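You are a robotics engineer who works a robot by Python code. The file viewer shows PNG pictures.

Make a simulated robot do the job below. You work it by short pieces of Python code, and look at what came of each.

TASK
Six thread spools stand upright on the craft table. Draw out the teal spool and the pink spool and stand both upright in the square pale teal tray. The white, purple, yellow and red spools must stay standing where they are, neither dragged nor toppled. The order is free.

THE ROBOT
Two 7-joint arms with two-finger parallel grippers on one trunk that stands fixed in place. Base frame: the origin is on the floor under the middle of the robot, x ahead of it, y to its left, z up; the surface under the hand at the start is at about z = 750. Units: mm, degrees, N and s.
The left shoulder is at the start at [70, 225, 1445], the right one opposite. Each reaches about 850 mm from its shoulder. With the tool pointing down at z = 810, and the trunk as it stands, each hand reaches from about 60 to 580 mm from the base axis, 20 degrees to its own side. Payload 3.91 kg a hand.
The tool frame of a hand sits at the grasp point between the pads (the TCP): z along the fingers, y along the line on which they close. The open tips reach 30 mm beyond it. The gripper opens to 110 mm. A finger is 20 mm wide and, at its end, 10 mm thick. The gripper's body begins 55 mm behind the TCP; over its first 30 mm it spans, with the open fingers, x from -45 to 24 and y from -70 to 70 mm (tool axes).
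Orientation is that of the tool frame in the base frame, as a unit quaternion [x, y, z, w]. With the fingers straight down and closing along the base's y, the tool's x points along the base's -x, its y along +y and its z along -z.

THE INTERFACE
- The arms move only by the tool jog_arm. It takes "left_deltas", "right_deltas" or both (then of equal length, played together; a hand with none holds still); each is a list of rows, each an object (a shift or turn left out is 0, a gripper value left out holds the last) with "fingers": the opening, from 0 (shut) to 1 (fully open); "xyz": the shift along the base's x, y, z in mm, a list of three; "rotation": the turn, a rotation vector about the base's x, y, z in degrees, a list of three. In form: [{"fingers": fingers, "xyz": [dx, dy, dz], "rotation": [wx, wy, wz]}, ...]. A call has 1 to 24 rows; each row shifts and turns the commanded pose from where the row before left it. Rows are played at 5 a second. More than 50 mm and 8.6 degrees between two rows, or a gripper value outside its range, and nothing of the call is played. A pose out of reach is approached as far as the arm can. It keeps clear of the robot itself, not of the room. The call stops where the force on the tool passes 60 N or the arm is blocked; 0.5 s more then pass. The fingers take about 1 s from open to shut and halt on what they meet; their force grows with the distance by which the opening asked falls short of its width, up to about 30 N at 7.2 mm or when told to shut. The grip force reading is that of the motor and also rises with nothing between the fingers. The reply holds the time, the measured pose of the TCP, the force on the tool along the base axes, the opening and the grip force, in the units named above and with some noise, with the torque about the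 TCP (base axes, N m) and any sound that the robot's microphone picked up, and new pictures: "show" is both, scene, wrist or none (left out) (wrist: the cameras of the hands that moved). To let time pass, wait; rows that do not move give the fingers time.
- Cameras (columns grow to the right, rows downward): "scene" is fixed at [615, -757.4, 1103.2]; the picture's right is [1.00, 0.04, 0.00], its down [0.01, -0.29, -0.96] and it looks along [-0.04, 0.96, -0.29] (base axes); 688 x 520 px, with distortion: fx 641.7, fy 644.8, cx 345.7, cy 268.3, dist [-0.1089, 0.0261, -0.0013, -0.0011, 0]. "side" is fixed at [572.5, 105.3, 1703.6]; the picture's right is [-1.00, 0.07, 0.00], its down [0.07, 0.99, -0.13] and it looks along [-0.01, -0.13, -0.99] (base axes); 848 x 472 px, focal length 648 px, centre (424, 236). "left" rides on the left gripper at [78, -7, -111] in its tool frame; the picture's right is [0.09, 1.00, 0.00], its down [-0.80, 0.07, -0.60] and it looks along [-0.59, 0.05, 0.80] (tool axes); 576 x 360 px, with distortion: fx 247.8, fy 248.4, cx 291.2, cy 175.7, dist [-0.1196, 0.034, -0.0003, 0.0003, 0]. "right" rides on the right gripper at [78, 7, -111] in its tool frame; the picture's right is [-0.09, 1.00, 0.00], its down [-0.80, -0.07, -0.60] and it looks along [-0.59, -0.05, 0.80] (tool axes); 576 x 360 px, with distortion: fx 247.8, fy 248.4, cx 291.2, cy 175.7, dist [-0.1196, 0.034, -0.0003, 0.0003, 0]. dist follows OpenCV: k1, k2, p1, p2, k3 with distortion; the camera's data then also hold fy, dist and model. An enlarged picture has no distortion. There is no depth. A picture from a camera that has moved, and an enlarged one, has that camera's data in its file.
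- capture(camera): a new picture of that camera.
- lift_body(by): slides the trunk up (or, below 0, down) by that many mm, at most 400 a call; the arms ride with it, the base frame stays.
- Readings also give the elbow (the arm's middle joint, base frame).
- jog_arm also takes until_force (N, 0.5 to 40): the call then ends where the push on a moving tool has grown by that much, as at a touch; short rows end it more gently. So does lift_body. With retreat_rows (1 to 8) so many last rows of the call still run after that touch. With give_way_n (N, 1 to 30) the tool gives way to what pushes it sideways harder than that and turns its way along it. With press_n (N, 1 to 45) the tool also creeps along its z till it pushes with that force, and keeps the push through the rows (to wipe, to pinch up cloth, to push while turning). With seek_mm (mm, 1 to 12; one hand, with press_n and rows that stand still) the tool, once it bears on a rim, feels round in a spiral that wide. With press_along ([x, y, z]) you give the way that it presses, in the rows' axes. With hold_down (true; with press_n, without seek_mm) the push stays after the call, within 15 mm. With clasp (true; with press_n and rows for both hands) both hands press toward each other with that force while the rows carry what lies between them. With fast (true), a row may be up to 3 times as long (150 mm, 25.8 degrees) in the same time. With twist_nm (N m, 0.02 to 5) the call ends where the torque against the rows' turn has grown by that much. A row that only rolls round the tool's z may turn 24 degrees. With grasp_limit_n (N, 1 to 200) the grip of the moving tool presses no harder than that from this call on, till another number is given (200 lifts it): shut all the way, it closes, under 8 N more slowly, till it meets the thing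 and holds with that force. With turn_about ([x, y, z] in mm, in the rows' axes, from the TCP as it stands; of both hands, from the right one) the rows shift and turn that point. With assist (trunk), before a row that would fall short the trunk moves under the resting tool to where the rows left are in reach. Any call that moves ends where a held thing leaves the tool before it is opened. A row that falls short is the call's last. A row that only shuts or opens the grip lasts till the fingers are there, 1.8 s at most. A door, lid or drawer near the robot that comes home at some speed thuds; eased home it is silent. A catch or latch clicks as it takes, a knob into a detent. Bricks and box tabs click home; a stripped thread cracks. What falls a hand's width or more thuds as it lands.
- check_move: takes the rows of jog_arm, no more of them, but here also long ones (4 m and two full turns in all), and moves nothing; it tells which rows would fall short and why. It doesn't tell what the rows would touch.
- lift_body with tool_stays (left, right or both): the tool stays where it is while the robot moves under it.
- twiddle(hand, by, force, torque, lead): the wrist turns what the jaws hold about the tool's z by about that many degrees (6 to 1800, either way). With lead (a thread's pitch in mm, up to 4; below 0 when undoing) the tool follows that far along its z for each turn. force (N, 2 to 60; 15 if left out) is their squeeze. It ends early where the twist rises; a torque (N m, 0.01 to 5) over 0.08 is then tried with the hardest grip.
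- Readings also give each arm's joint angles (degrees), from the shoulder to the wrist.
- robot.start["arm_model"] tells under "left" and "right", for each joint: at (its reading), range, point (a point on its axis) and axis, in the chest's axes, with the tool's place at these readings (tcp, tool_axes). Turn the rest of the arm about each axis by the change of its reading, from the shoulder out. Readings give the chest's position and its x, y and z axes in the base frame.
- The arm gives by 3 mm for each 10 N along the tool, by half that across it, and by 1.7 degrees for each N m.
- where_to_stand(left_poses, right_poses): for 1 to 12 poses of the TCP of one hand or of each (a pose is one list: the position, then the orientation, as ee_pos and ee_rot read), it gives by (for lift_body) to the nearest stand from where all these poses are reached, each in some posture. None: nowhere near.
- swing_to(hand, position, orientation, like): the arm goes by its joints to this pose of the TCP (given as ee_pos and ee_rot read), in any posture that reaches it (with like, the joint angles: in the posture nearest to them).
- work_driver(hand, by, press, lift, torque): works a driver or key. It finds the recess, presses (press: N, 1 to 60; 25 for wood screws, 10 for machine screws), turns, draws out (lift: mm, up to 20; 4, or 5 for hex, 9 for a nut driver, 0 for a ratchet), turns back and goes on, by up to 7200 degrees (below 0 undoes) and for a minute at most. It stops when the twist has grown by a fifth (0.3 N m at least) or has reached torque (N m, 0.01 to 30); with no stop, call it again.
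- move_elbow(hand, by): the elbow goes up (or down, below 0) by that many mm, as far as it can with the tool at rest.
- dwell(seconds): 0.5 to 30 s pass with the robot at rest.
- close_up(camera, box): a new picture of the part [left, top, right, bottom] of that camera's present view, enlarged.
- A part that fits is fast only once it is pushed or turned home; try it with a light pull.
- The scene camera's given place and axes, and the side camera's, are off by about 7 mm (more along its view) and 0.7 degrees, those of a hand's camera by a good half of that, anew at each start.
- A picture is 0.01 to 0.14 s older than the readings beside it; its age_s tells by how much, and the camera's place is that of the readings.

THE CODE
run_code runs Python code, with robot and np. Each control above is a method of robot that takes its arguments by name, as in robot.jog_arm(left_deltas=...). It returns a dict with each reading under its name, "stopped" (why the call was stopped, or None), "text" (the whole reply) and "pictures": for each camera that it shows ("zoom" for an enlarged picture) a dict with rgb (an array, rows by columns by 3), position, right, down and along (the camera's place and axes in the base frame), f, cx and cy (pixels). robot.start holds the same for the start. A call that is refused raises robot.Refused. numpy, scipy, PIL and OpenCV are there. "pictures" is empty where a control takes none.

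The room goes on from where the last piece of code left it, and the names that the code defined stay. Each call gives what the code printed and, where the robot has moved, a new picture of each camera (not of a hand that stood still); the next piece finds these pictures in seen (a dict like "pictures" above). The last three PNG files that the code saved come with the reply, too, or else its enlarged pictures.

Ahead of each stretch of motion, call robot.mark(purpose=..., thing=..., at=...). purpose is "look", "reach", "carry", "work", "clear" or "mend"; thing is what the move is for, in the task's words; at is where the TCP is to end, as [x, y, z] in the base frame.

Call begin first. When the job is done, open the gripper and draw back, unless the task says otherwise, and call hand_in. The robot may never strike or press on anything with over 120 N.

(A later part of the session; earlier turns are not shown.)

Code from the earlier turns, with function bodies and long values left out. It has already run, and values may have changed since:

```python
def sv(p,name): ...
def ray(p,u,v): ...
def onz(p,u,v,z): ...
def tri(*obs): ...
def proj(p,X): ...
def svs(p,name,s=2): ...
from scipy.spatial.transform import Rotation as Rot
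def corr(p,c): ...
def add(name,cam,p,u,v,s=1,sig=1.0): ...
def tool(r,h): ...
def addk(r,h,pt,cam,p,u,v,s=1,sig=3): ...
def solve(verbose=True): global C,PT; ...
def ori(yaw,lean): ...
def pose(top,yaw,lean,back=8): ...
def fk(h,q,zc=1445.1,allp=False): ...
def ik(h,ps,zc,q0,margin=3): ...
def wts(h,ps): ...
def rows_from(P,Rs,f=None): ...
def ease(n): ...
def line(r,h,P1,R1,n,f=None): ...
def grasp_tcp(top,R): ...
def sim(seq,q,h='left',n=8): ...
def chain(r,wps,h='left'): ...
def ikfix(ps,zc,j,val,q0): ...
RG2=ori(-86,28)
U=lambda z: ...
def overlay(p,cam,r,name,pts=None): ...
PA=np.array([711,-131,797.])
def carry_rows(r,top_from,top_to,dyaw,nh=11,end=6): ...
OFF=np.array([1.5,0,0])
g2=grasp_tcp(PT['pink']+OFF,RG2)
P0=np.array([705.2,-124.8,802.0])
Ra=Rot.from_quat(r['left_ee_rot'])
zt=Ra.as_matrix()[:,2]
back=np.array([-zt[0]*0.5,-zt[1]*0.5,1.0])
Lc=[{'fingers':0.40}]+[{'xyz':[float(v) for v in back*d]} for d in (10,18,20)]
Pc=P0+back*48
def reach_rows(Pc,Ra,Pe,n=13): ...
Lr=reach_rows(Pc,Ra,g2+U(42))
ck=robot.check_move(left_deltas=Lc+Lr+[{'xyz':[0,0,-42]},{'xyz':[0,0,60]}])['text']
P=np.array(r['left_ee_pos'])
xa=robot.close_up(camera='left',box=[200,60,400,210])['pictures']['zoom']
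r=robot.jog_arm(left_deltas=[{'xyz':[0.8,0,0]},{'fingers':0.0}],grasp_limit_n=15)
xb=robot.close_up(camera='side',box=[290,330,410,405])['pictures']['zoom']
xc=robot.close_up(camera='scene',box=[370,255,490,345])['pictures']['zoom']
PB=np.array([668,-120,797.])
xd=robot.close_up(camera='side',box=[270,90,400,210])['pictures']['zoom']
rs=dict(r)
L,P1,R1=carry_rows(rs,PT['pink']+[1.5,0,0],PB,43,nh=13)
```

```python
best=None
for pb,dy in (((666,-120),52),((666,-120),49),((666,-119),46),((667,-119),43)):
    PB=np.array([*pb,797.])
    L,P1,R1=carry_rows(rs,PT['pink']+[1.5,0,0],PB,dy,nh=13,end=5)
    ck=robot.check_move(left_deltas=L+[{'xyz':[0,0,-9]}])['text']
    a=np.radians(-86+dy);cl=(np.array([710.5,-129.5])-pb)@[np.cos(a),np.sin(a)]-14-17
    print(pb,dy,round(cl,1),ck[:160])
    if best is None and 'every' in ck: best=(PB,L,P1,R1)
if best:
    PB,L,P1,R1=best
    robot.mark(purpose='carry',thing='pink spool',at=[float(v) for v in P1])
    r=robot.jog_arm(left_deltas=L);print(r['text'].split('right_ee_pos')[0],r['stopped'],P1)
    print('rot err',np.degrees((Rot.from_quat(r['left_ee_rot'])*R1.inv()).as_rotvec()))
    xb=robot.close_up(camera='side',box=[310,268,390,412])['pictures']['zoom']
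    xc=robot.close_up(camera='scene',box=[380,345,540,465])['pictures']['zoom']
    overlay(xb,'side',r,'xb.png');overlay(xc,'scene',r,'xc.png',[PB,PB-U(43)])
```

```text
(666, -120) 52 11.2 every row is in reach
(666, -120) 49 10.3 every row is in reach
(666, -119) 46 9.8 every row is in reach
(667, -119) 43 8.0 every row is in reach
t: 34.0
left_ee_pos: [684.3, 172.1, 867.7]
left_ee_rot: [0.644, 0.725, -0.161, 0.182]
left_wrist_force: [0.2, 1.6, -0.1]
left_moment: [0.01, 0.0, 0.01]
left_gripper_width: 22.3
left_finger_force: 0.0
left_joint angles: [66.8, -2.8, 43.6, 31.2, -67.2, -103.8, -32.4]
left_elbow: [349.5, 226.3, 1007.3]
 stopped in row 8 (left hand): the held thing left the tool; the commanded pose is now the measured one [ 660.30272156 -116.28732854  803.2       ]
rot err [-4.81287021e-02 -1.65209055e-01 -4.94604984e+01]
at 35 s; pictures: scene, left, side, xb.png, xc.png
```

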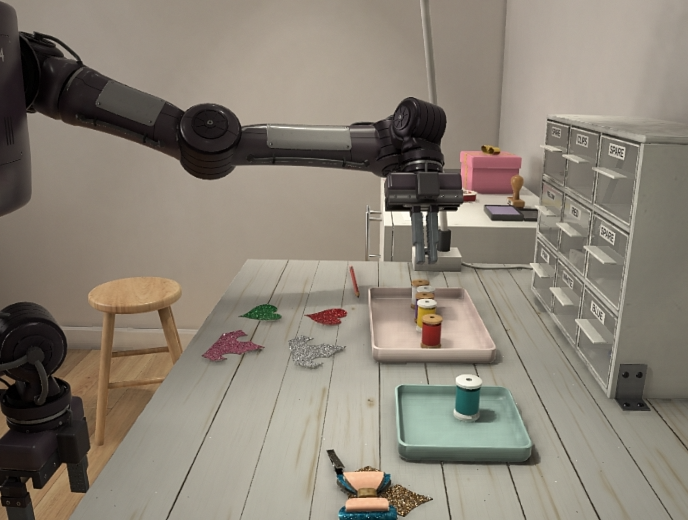

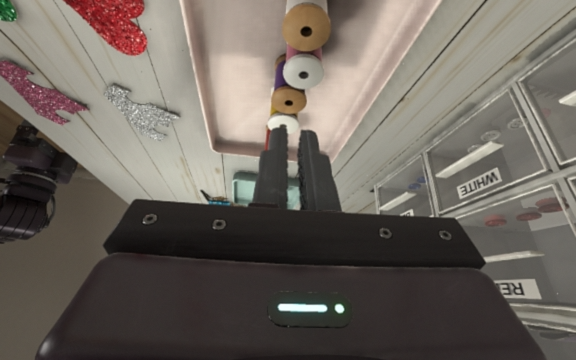

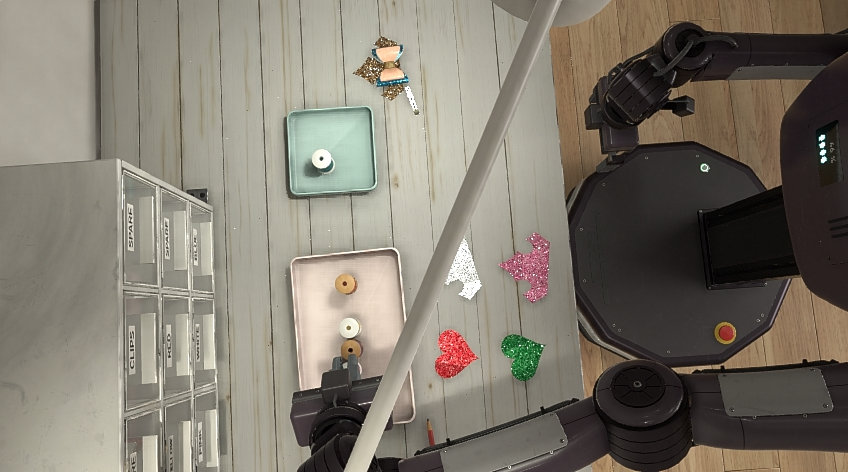

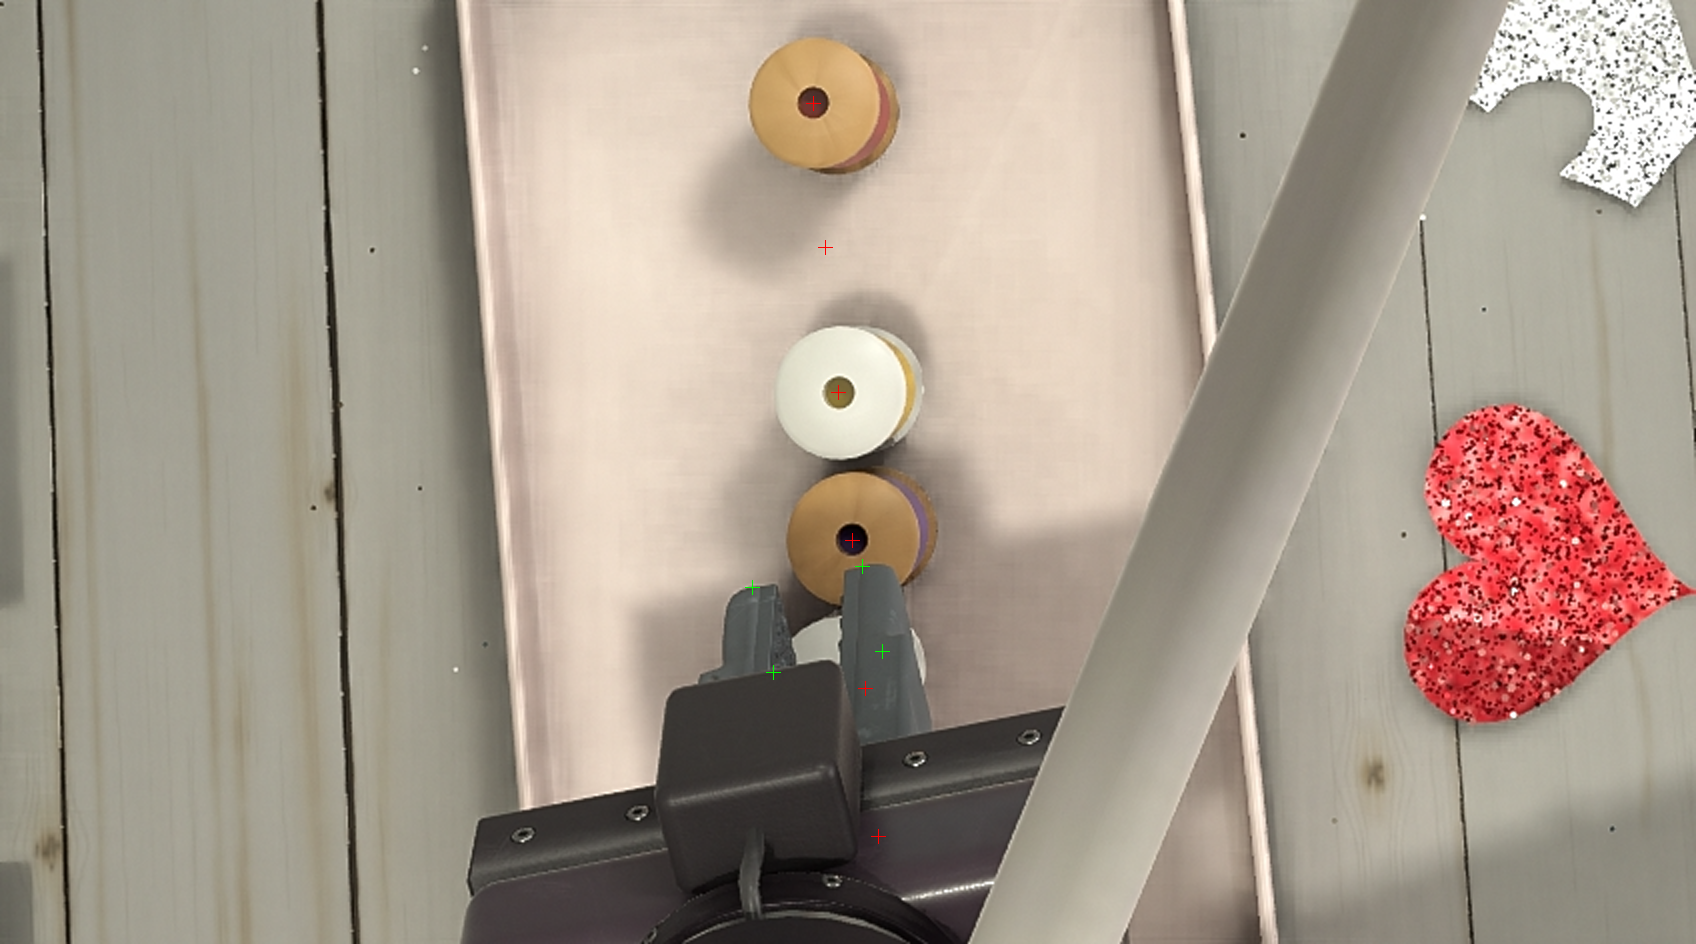

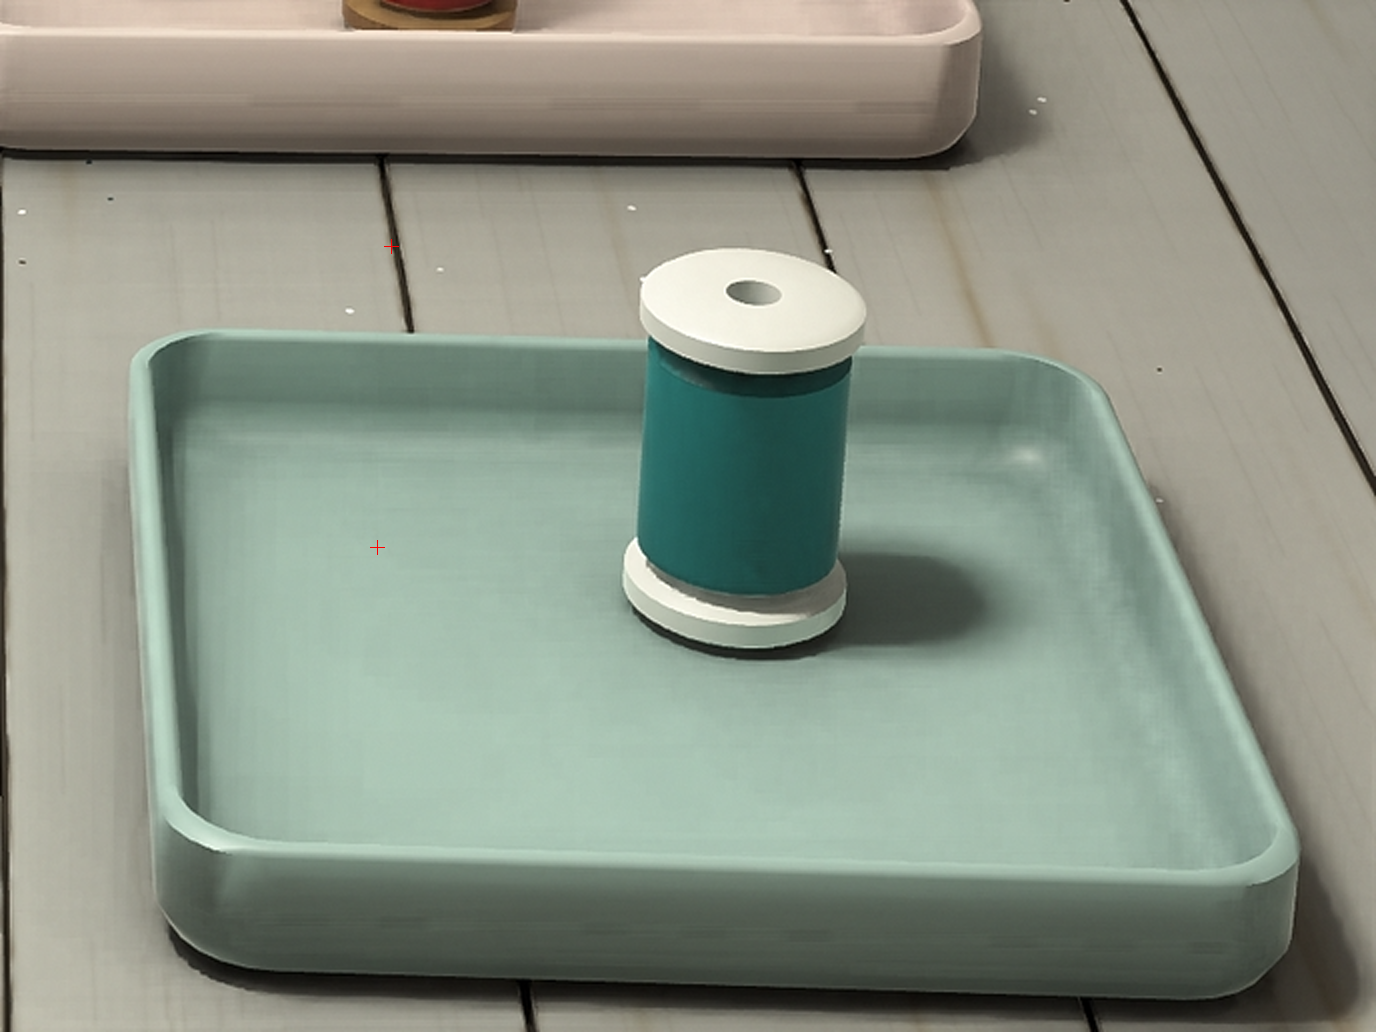

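```python
print(r['text'])
xa=robot.close_up(camera='left',box=[200,0,400,150])['pictures']['zoom']
xb=robot.close_up(camera='side',box=[290,330,410,405])['pictures']['zoom']
res=robot.close_up(camera='scene',box=[370,255,490,345]);xc=res['pictures']['zoom'];print(res['text'])
overlay(xa,'left',r,'xa.png');overlay(xb,'side',r,'xb.png');overlay(xc,'scene',r,'xc.png')
```

```text
t: 34.0
left_ee_pos: [684.3, 172.1, 867.7]
left_ee_rot: [0.644, 0.725, -0.161, 0.182]
left_wrist_force: [0.2, 1.6, -0.1]
left_moment: [0.01, 0.0, 0.01]
left_gripper_width: 22.3
left_finger_force: 0.0
left_joint angles: [66.8, -2.8, 43.6, 31.2, -67.2, -103.8, -32.4]
left_elbow: [349.5, 226.3, 1007.3]
right_ee_pos: [260.9, -181.3, 659.4]
right_ee_rot: [-0.001, 1.0, 0.001, -0.001]
right_wrist_force: [0.3, 0.2, 0.4]
right_moment: [0.0, -0.01, 0.01]
right_gripper_width: 110.1
right_finger_force: 0.1
right_joint angles: [-34.8, -4.7, 3.2, 127.2, -43.2, -92.9, 37.8]
right_elbow: [-83.9, -203.7, 857.6]
left joints allow a turn about the tool's z of: [150.0, -10.0]
trunk travel left (down, up): [-607.0, 333.0]
chest position: [3.6, -0.7, 1111.9]
chest axes: [[1.0, 0.0, -0.0033], [0.0, 1.0, 0.0003], [0.0033, -0.0003, 1.0]]
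stopped in row 8 (left hand): the held thing left the tool; the commanded pose is now the measured one
5.68 times; it has an f, cx and cy of its own
at 35 s; pictures: xa.png, xb.png, xc.png
```

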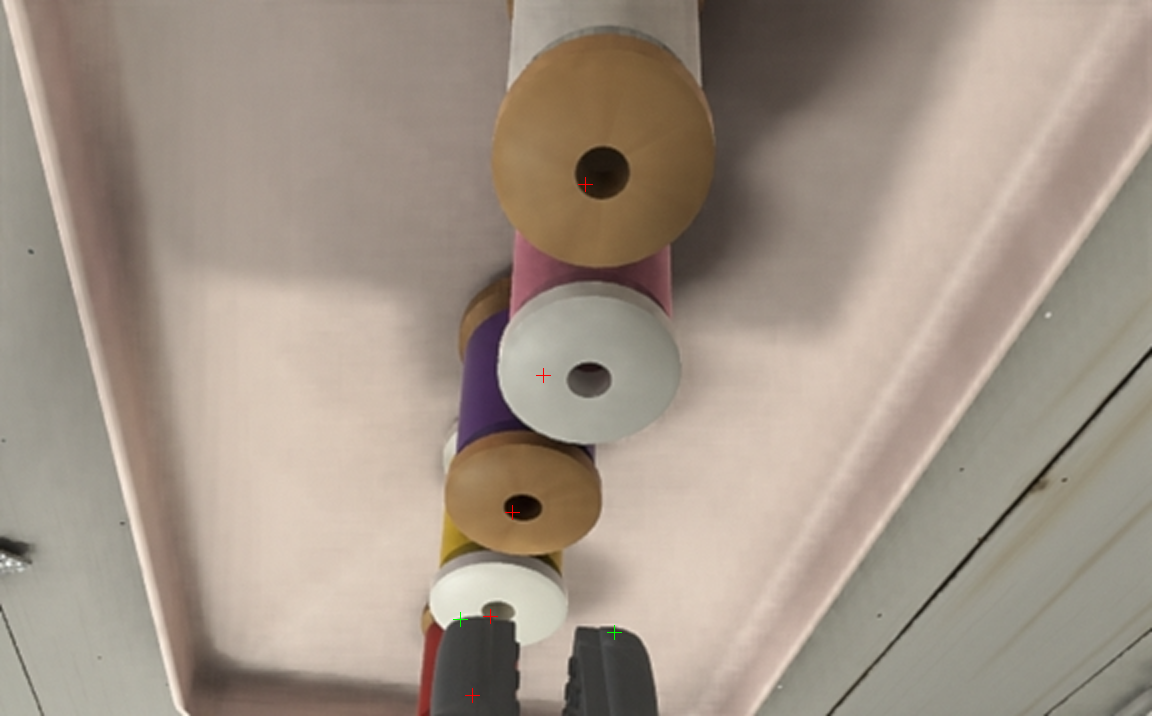

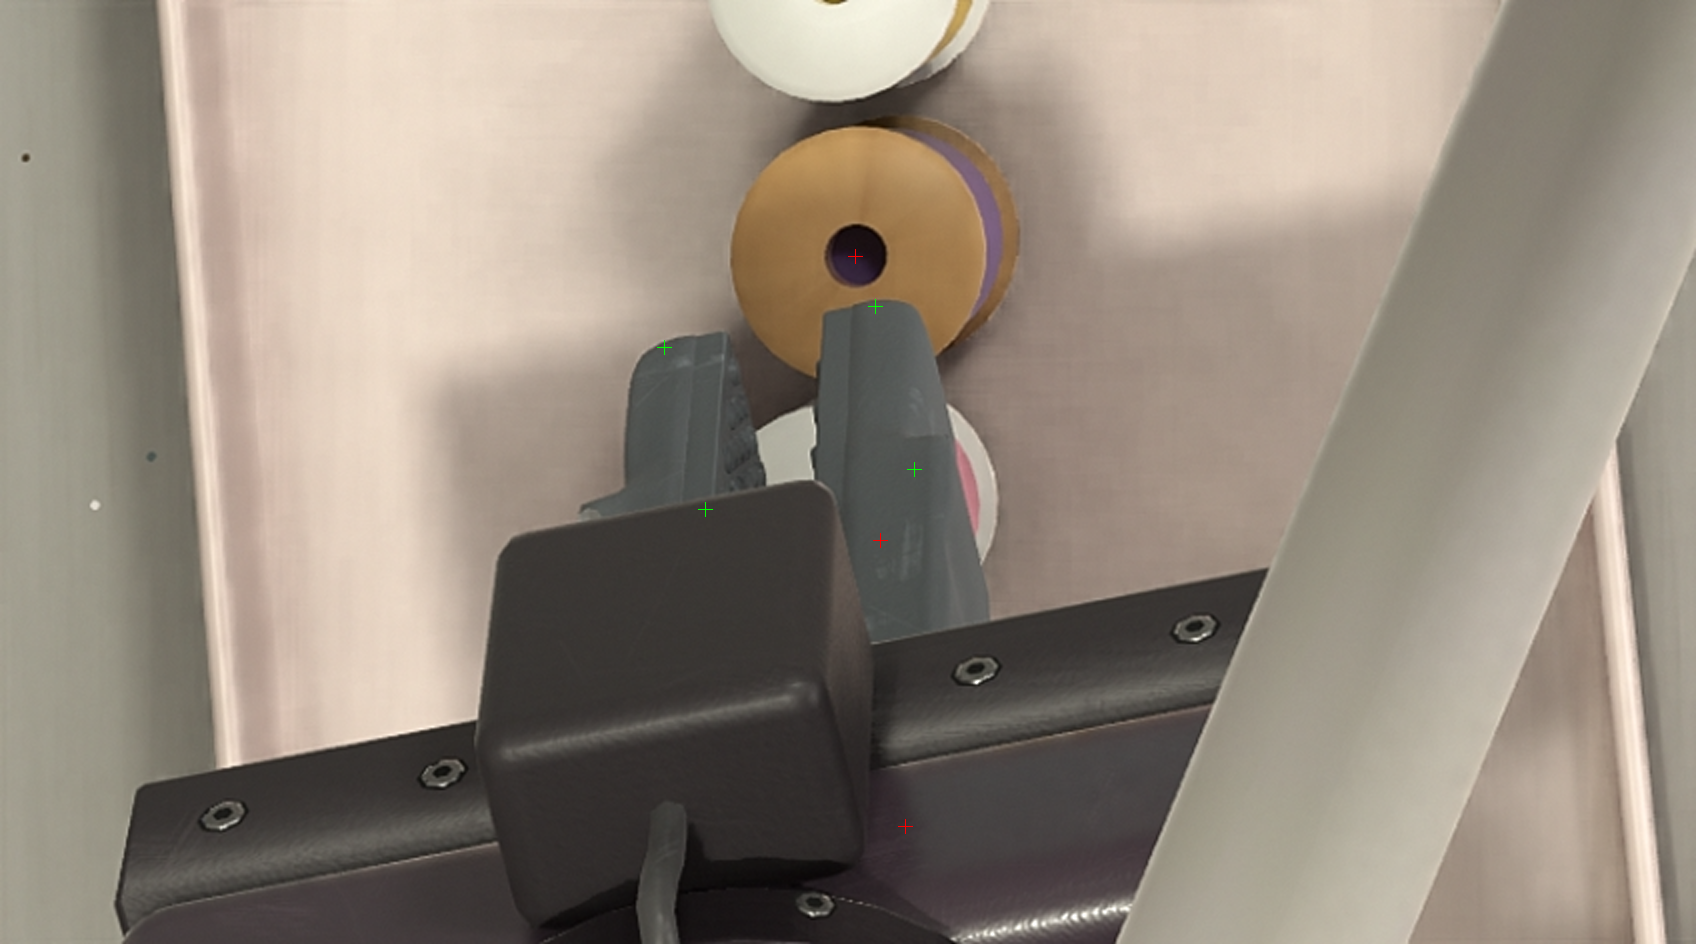

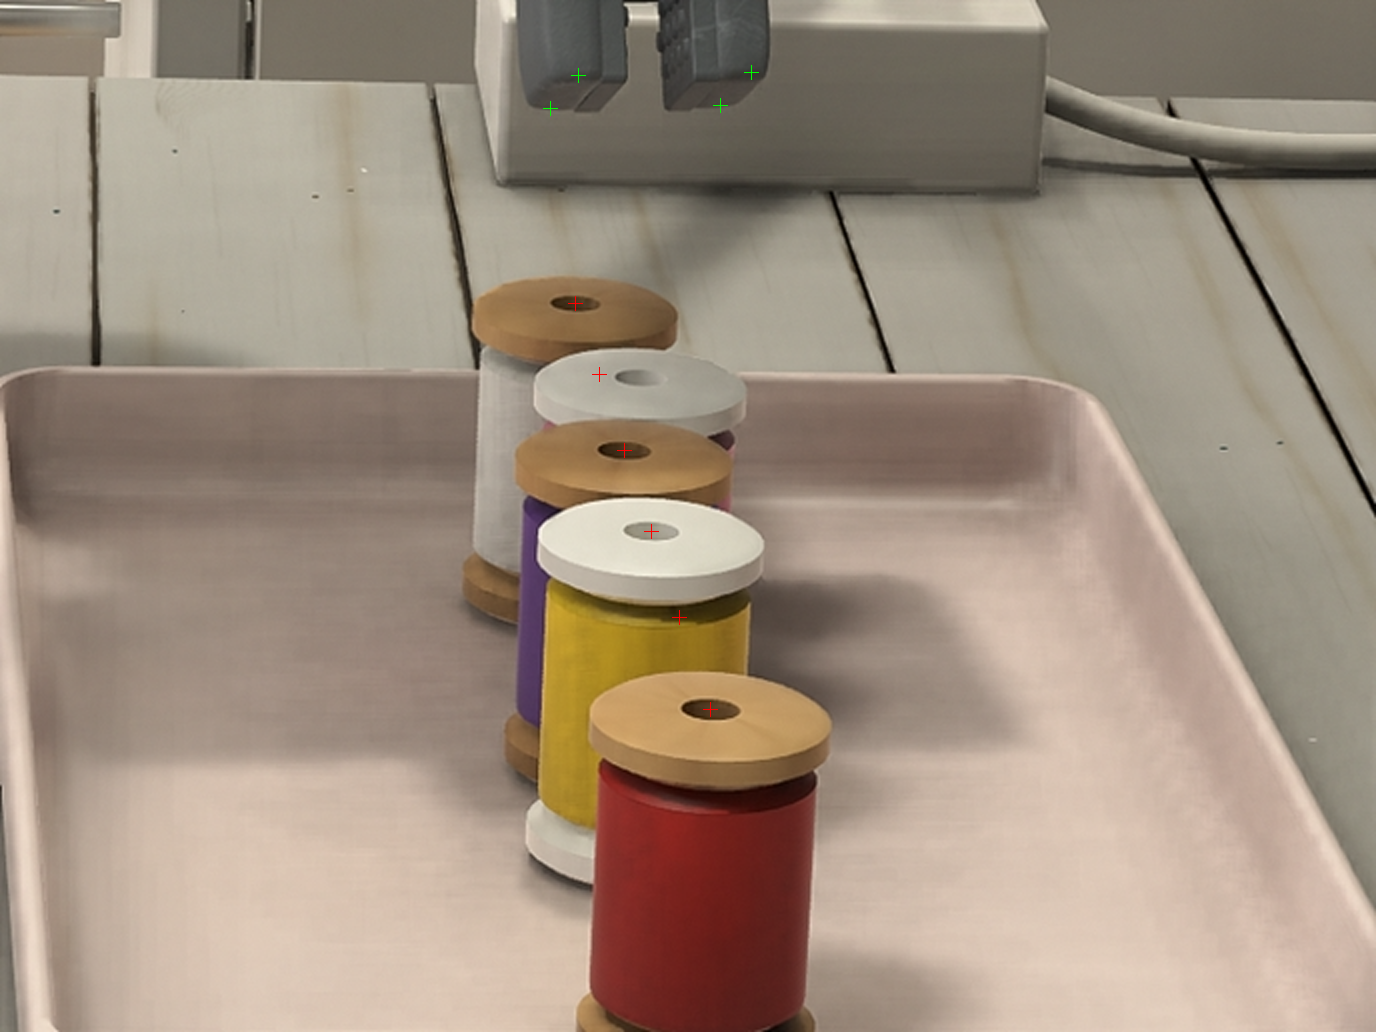

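```python
qs=corr(xc,C['scene']);ql=corr(xa,C['left'])
a=onz(qs,640.5/2,377.5/2,796.9)
hw=onz(ql,602/2,172.5/2,796.9);hp=onz(ql,589.5/2,379.5/2,796.9);hu=onz(ql,523/2,507.5/2,796.9)
b=hp+((PT['white']-hw)+(PT['purple']-hu))/2
print(a,b,hw,hu)
PK=(a+b)/2
def clear(yaw,lean,depth,beyond,dy,half=12.8):
    R=ori(yaw,lean).as_matrix();T=PK+[0,dy,-depth]-(30-beyond)*R[:,2]
    xs,zs=np.meshgrid(np.linspace(-10,10,11),np.linspace(-20,30,51));out=[]
    pts=np.concatenate([T+np.c_[xs.ravel(),np.full(xs.size,s*half),zs.ravel()]@R.T for s in (-1,1)])
    pts=pts[pts[:,2]<797.5]
    return [round(float(np.linalg.norm(pts[:,:2]-PT[n][:2],axis=1).min()-14.1),1) for n in ('purple','white')],T
for lean in (20,24,28):
    for tipd in (20,24,28):
        bb=max(((min(clear(y,lean,d,(tipd-d)/np.cos(np.radians(lean)),0)[0]),y,d) for y in (-84,-86,-88,-90) for d in range(4,20)))
        print(lean,tipd,bb)
```

```text
[687.89481042 174.50125266 796.9       ] [687.91646005 174.60276027 796.96432485] [683.11711917 208.12732017 796.9       ] [685.09720536 146.36573336 796.9       ]
20 20 (4.7, -84, 15)
20 24 (4.0, -84, 17)
20 28 (3.3, -84, 19)
24 20 (3.9, -84, 14)
24 24 (3.0, -86, 14)
24 28 (2.3, -84, 18)
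28 20 (3.0, -86, 11)
28 24 (2.0, -86, 13)
28 28 (1.2, -84, 17)
at 35 s; pictures: none, as the robot has not moved
```

```python
for lean in (20,22,24):
    cl,T=clear(-86,lean,12.5,11.5/np.cos(np.radians(lean)),0);Rg=ori(-86,lean);T=T+[1.2,0,0]
    for pb,dy in (((666,-118),52),((666,-118),47),((666,-118),42)):
        rs={'left_ee_pos':T,'left_ee_rot':Rg.as_quat()}
        L,P1,R1=carry_rows(rs,PK+[1.2,0,0],np.array([*pb,797.]),dy,nh=13,end=-3)
        print(lean,cl,T.round(1),pb,dy,robot.check_move(left_deltas=chain(r,[(T,Rg)])+L)['text'][:140])
```

```text
20 [3.0, 4.9] [688.7 180.6 801.1] (666, -118) 52 every row is in reach
20 [3.0, 4.9] [688.7 180.6 801.1] (666, -118) 47 every row is in reach
20 [3.0, 4.9] [688.7 180.6 801.1] (666, -118) 42 every row is in reach
22 [2.7, 4.2] [688.6 181.1 800.7] (666, -118) 52 every row is in reach
22 [2.7, 4.2] [688.6 181.1 800.7] (666, -118) 47 every row is in reach
22 [2.7, 4.2] [688.6 181.1 800.7] (666, -118) 42 every row is in reach
24 [2.4, 3.5] [688.6 181.6 800.3] (666, -118) 52 every row is in reach
24 [2.4, 3.5] [688.6 181.6 800.3] (666, -118) 47 every row is in reach
24 [2.4, 3.5] [688.6 181.6 800.3] (666, -118) 42 every row is in reach
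at 35 s; pictures: scene, side
```

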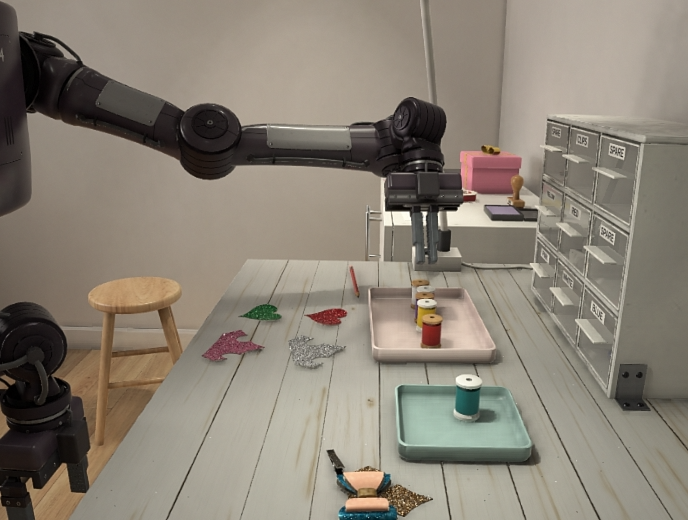

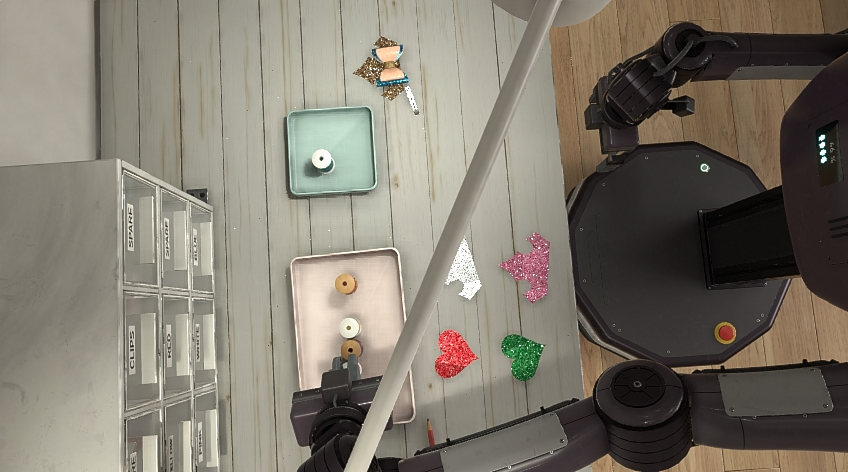

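```python
cl,T=clear(-86,20,12.5,11.5/np.cos(np.radians(20)),0.7);RG3=ori(-86,20);T=T+[1.2,0,0];print(cl,T)
P0=np.array([684.0,171.3,867.5]);Ra=Rot.from_quat(r['left_ee_rot']);w=(RG3*Ra.inv()).as_rotvec()
kx=[0,.12,.33,.58,.8,.95,1,1,1,1,1];kz=[0,.03,.09,.17,.27,.39,.53,.69,.84,.95,1]
L=rows_from([P0+(T-P0)*[a,a,b] for a,b in zip(kx,kz)],[Rot.from_rotvec(w*a)*Ra for a in kx],0.42)
ck=robot.check_move(left_deltas=L)['text'];print(ck);assert 'every' in ck
robot.mark(purpose='mend',thing='pink spool',at=[float(v) for v in T])
r=robot.jog_arm(left_deltas=L);print(r['text'].split('right_ee_pos')[0],r['stopped'])
xa=robot.close_up(camera='left',box=[200,60,400,210])['pictures']['zoom']
xb=robot.close_up(camera='side',box=[290,330,410,405])['pictures']['zoom']
xc=robot.close_up(camera='scene',box=[370,255,490,345])['pictures']['zoom']
pp=[PT[n] for n in ('red','yellow','purple','white')]+[PK]
overlay(xa,'left',r,'xa.png',pp);overlay(xb,'side',r,'xb.png',pp);overlay(xc,'scene',r,'xc.png',pp)
```

```text
[3.7, 4.2] [688.68186838 181.3121548  801.12294105]
every row is in reach
t: 37.1
left_ee_pos: [689.3, 183.8, 801.3]
left_ee_rot: [0.671, 0.721, -0.116, 0.127]
left_wrist_force: [0.7, 0.2, 0.3]
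left_moment: [-0.01, 0.01, -0.03]
left_gripper_width: 46.5
left_finger_force: 0.1
left_joint angles: [63.5, 2.2, 22.8, 25.5, -54.5, -89.6, -43.4]
left_elbow: [345.9, 247.4, 994.8]
 None
at 37 s; pictures: scene, left, side, xa.png, xb.png, xc.png
```

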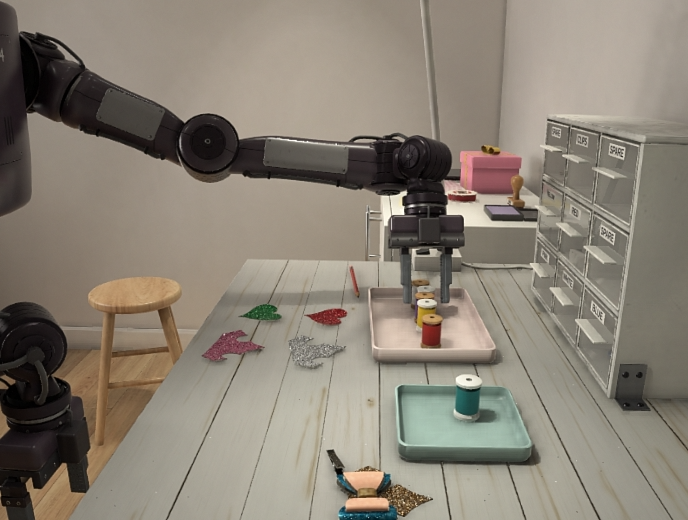

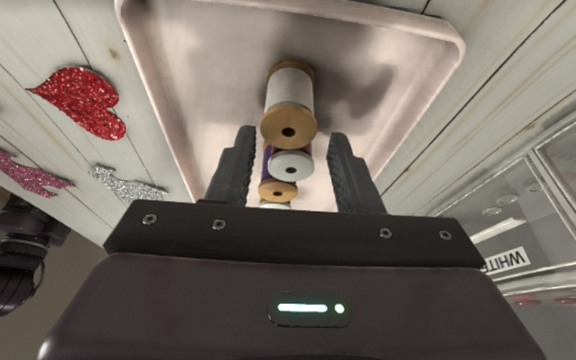

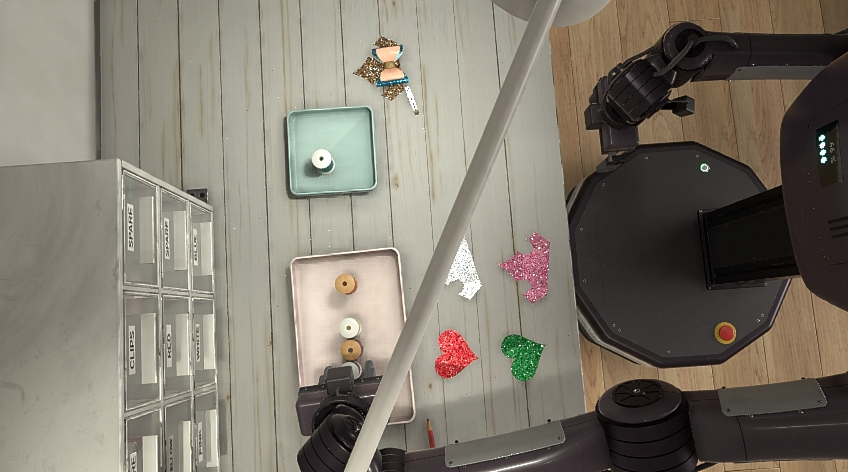

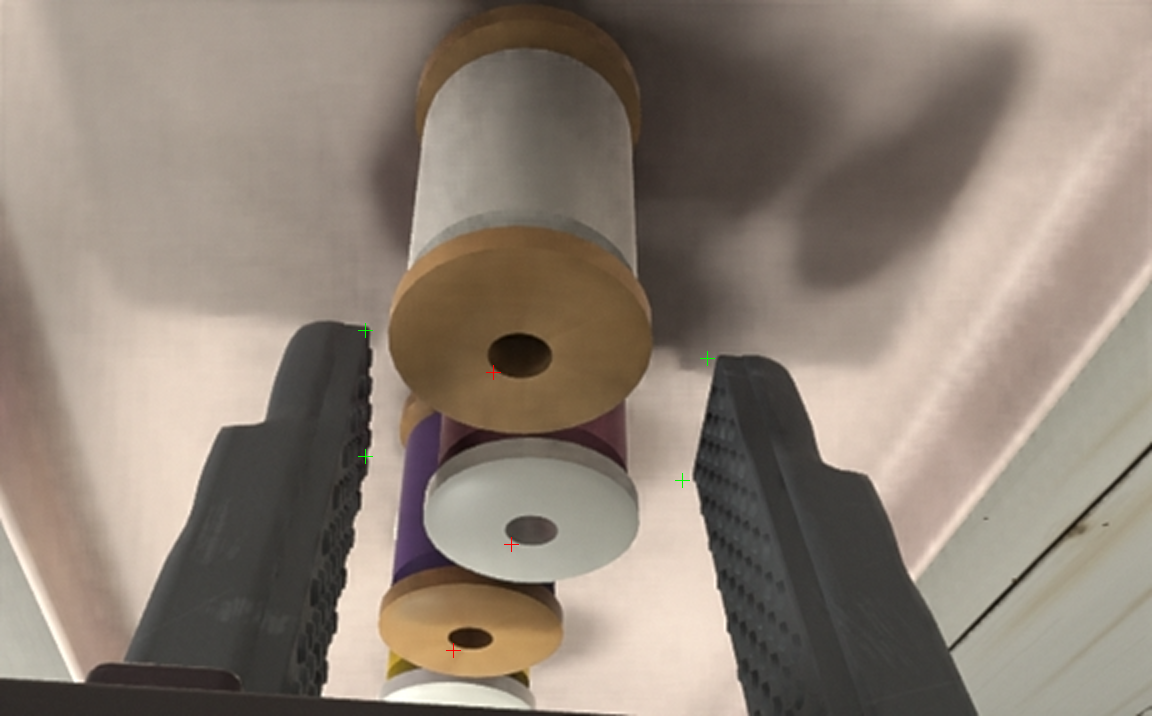

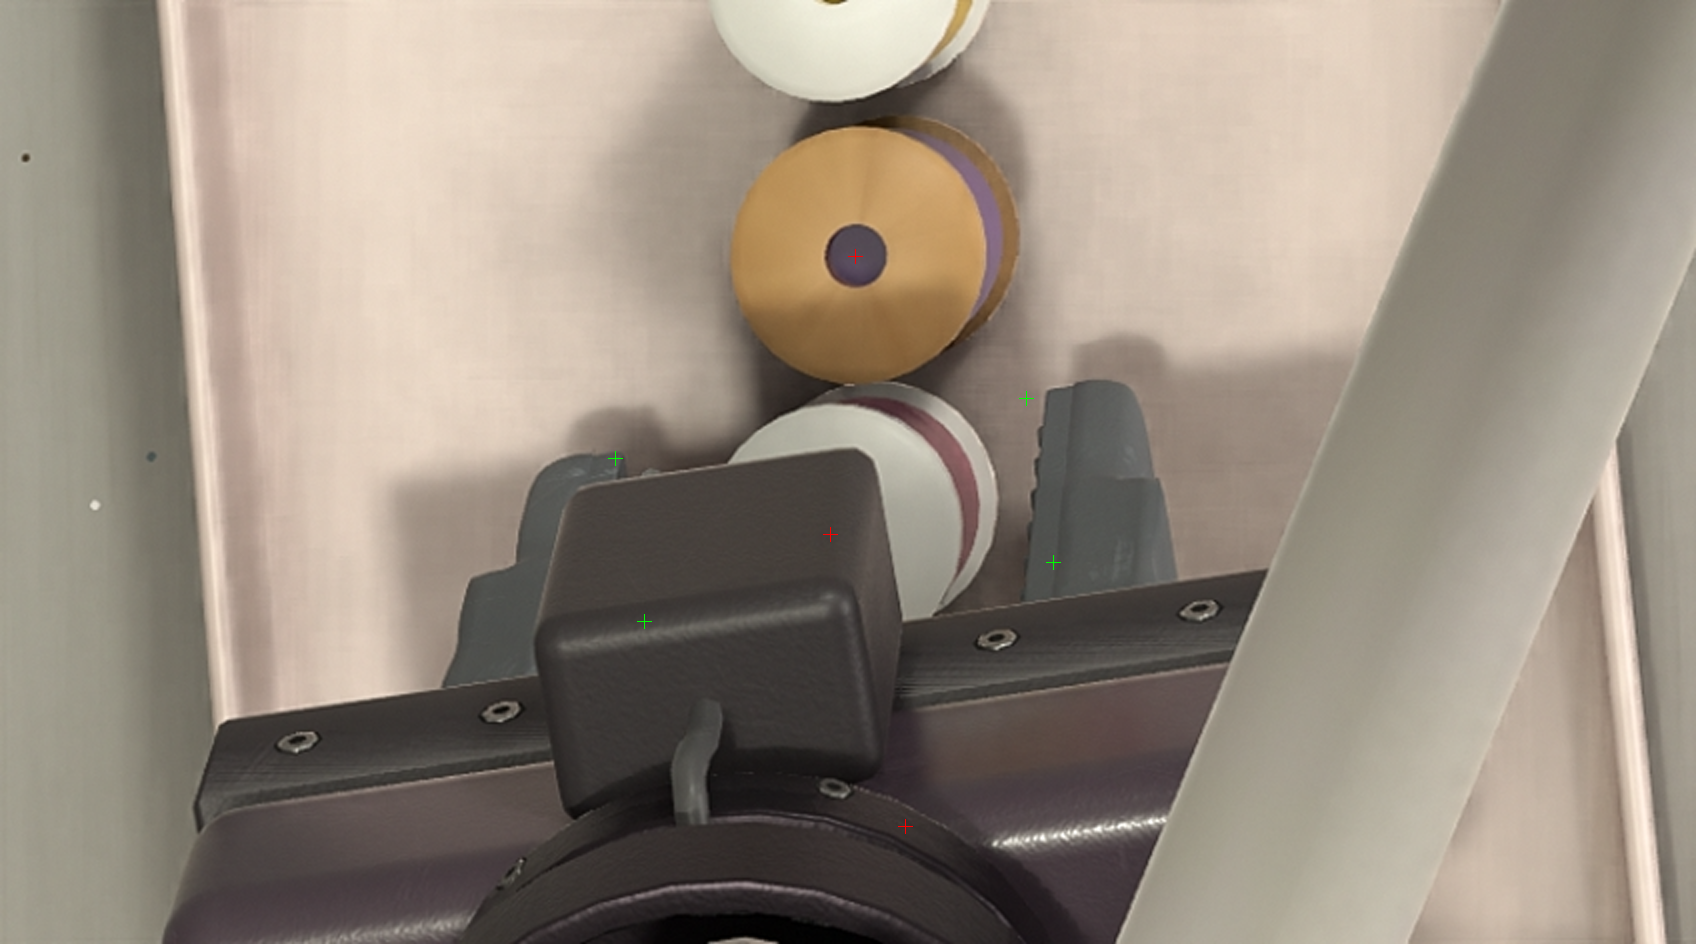

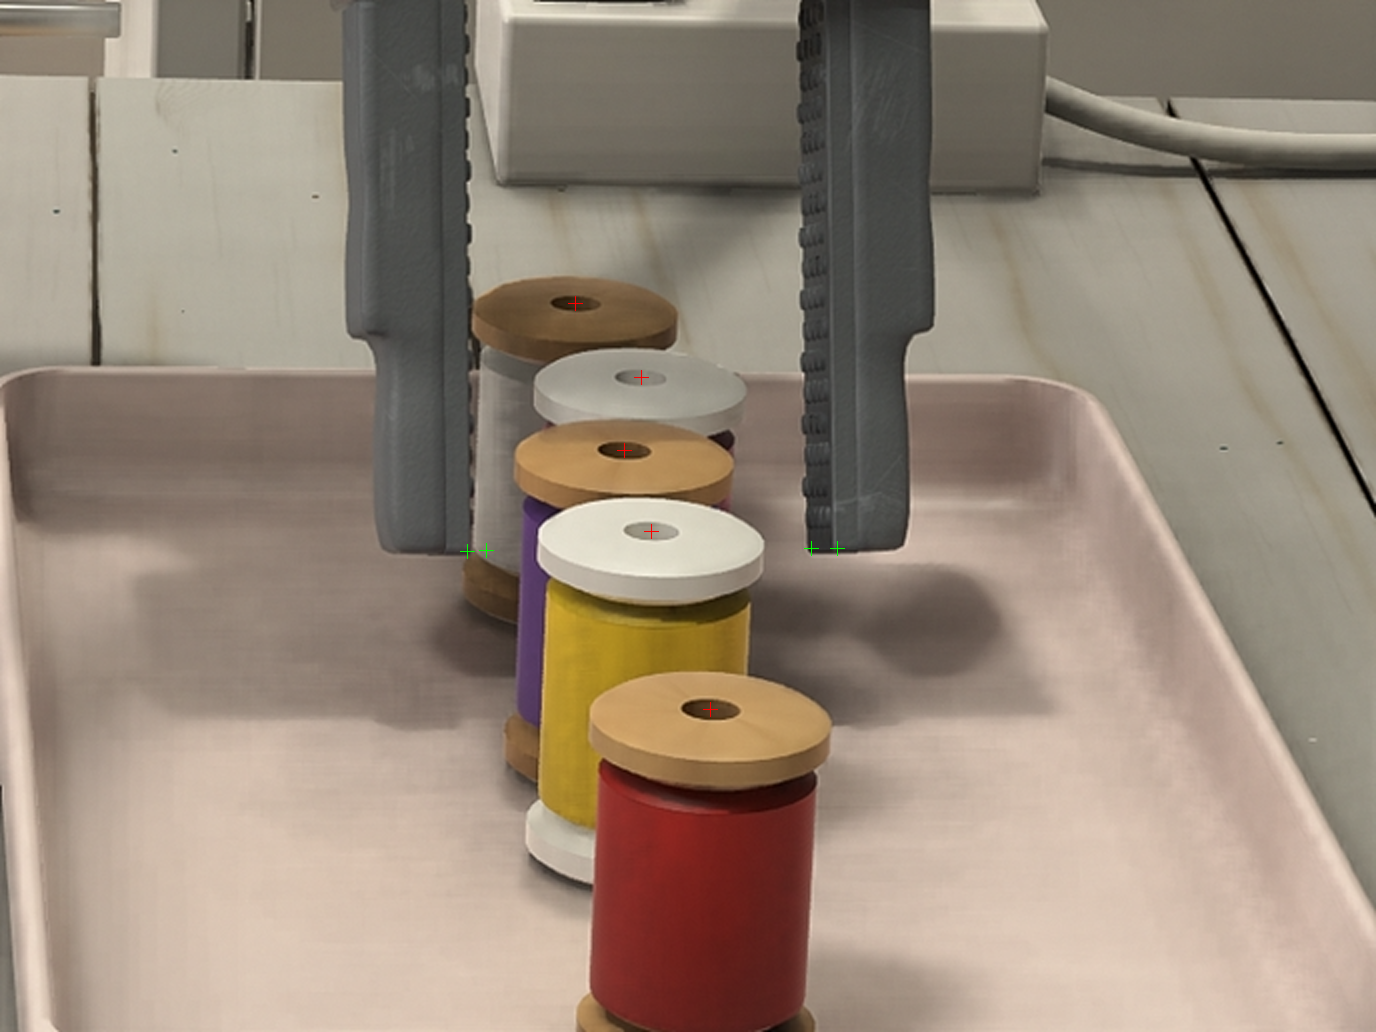

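```python
r=robot.jog_arm(left_deltas=[{'xyz':[-0.3,-1.3,0]},{'fingers':0.0}],grasp_limit_n=28);print(r['text'].split('right_ee_pos')[0])
xa=robot.close_up(camera='left',box=[200,60,400,210])['pictures']['zoom']
xb=robot.close_up(camera='side',box=[290,330,410,405])['pictures']['zoom']
xc=robot.close_up(camera='scene',box=[370,255,490,345])['pictures']['zoom']
overlay(xa,'left',r,'xa.png',pp);overlay(xb,'side',r,'xb.png',pp);overlay(xc,'scene',r,'xc.png',pp)
```

```text
t: 38.1
left_ee_pos: [689.3, 181.3, 799.5]
left_ee_rot: [0.67, 0.722, -0.117, 0.127]
left_wrist_force: [0.1, 0.5, 0.3]
left_moment: [0.0, 0.0, 0.01]
left_gripper_width: 26.5
left_finger_force: 29.3
left_joint angles: [63.4, 2.1, 22.8, 25.5, -54.5, -89.6, -43.3]
left_elbow: [345.9, 247.4, 994.8]
at 38 s; pictures: scene, left, side, xa.png, xb.png, xc.png
```

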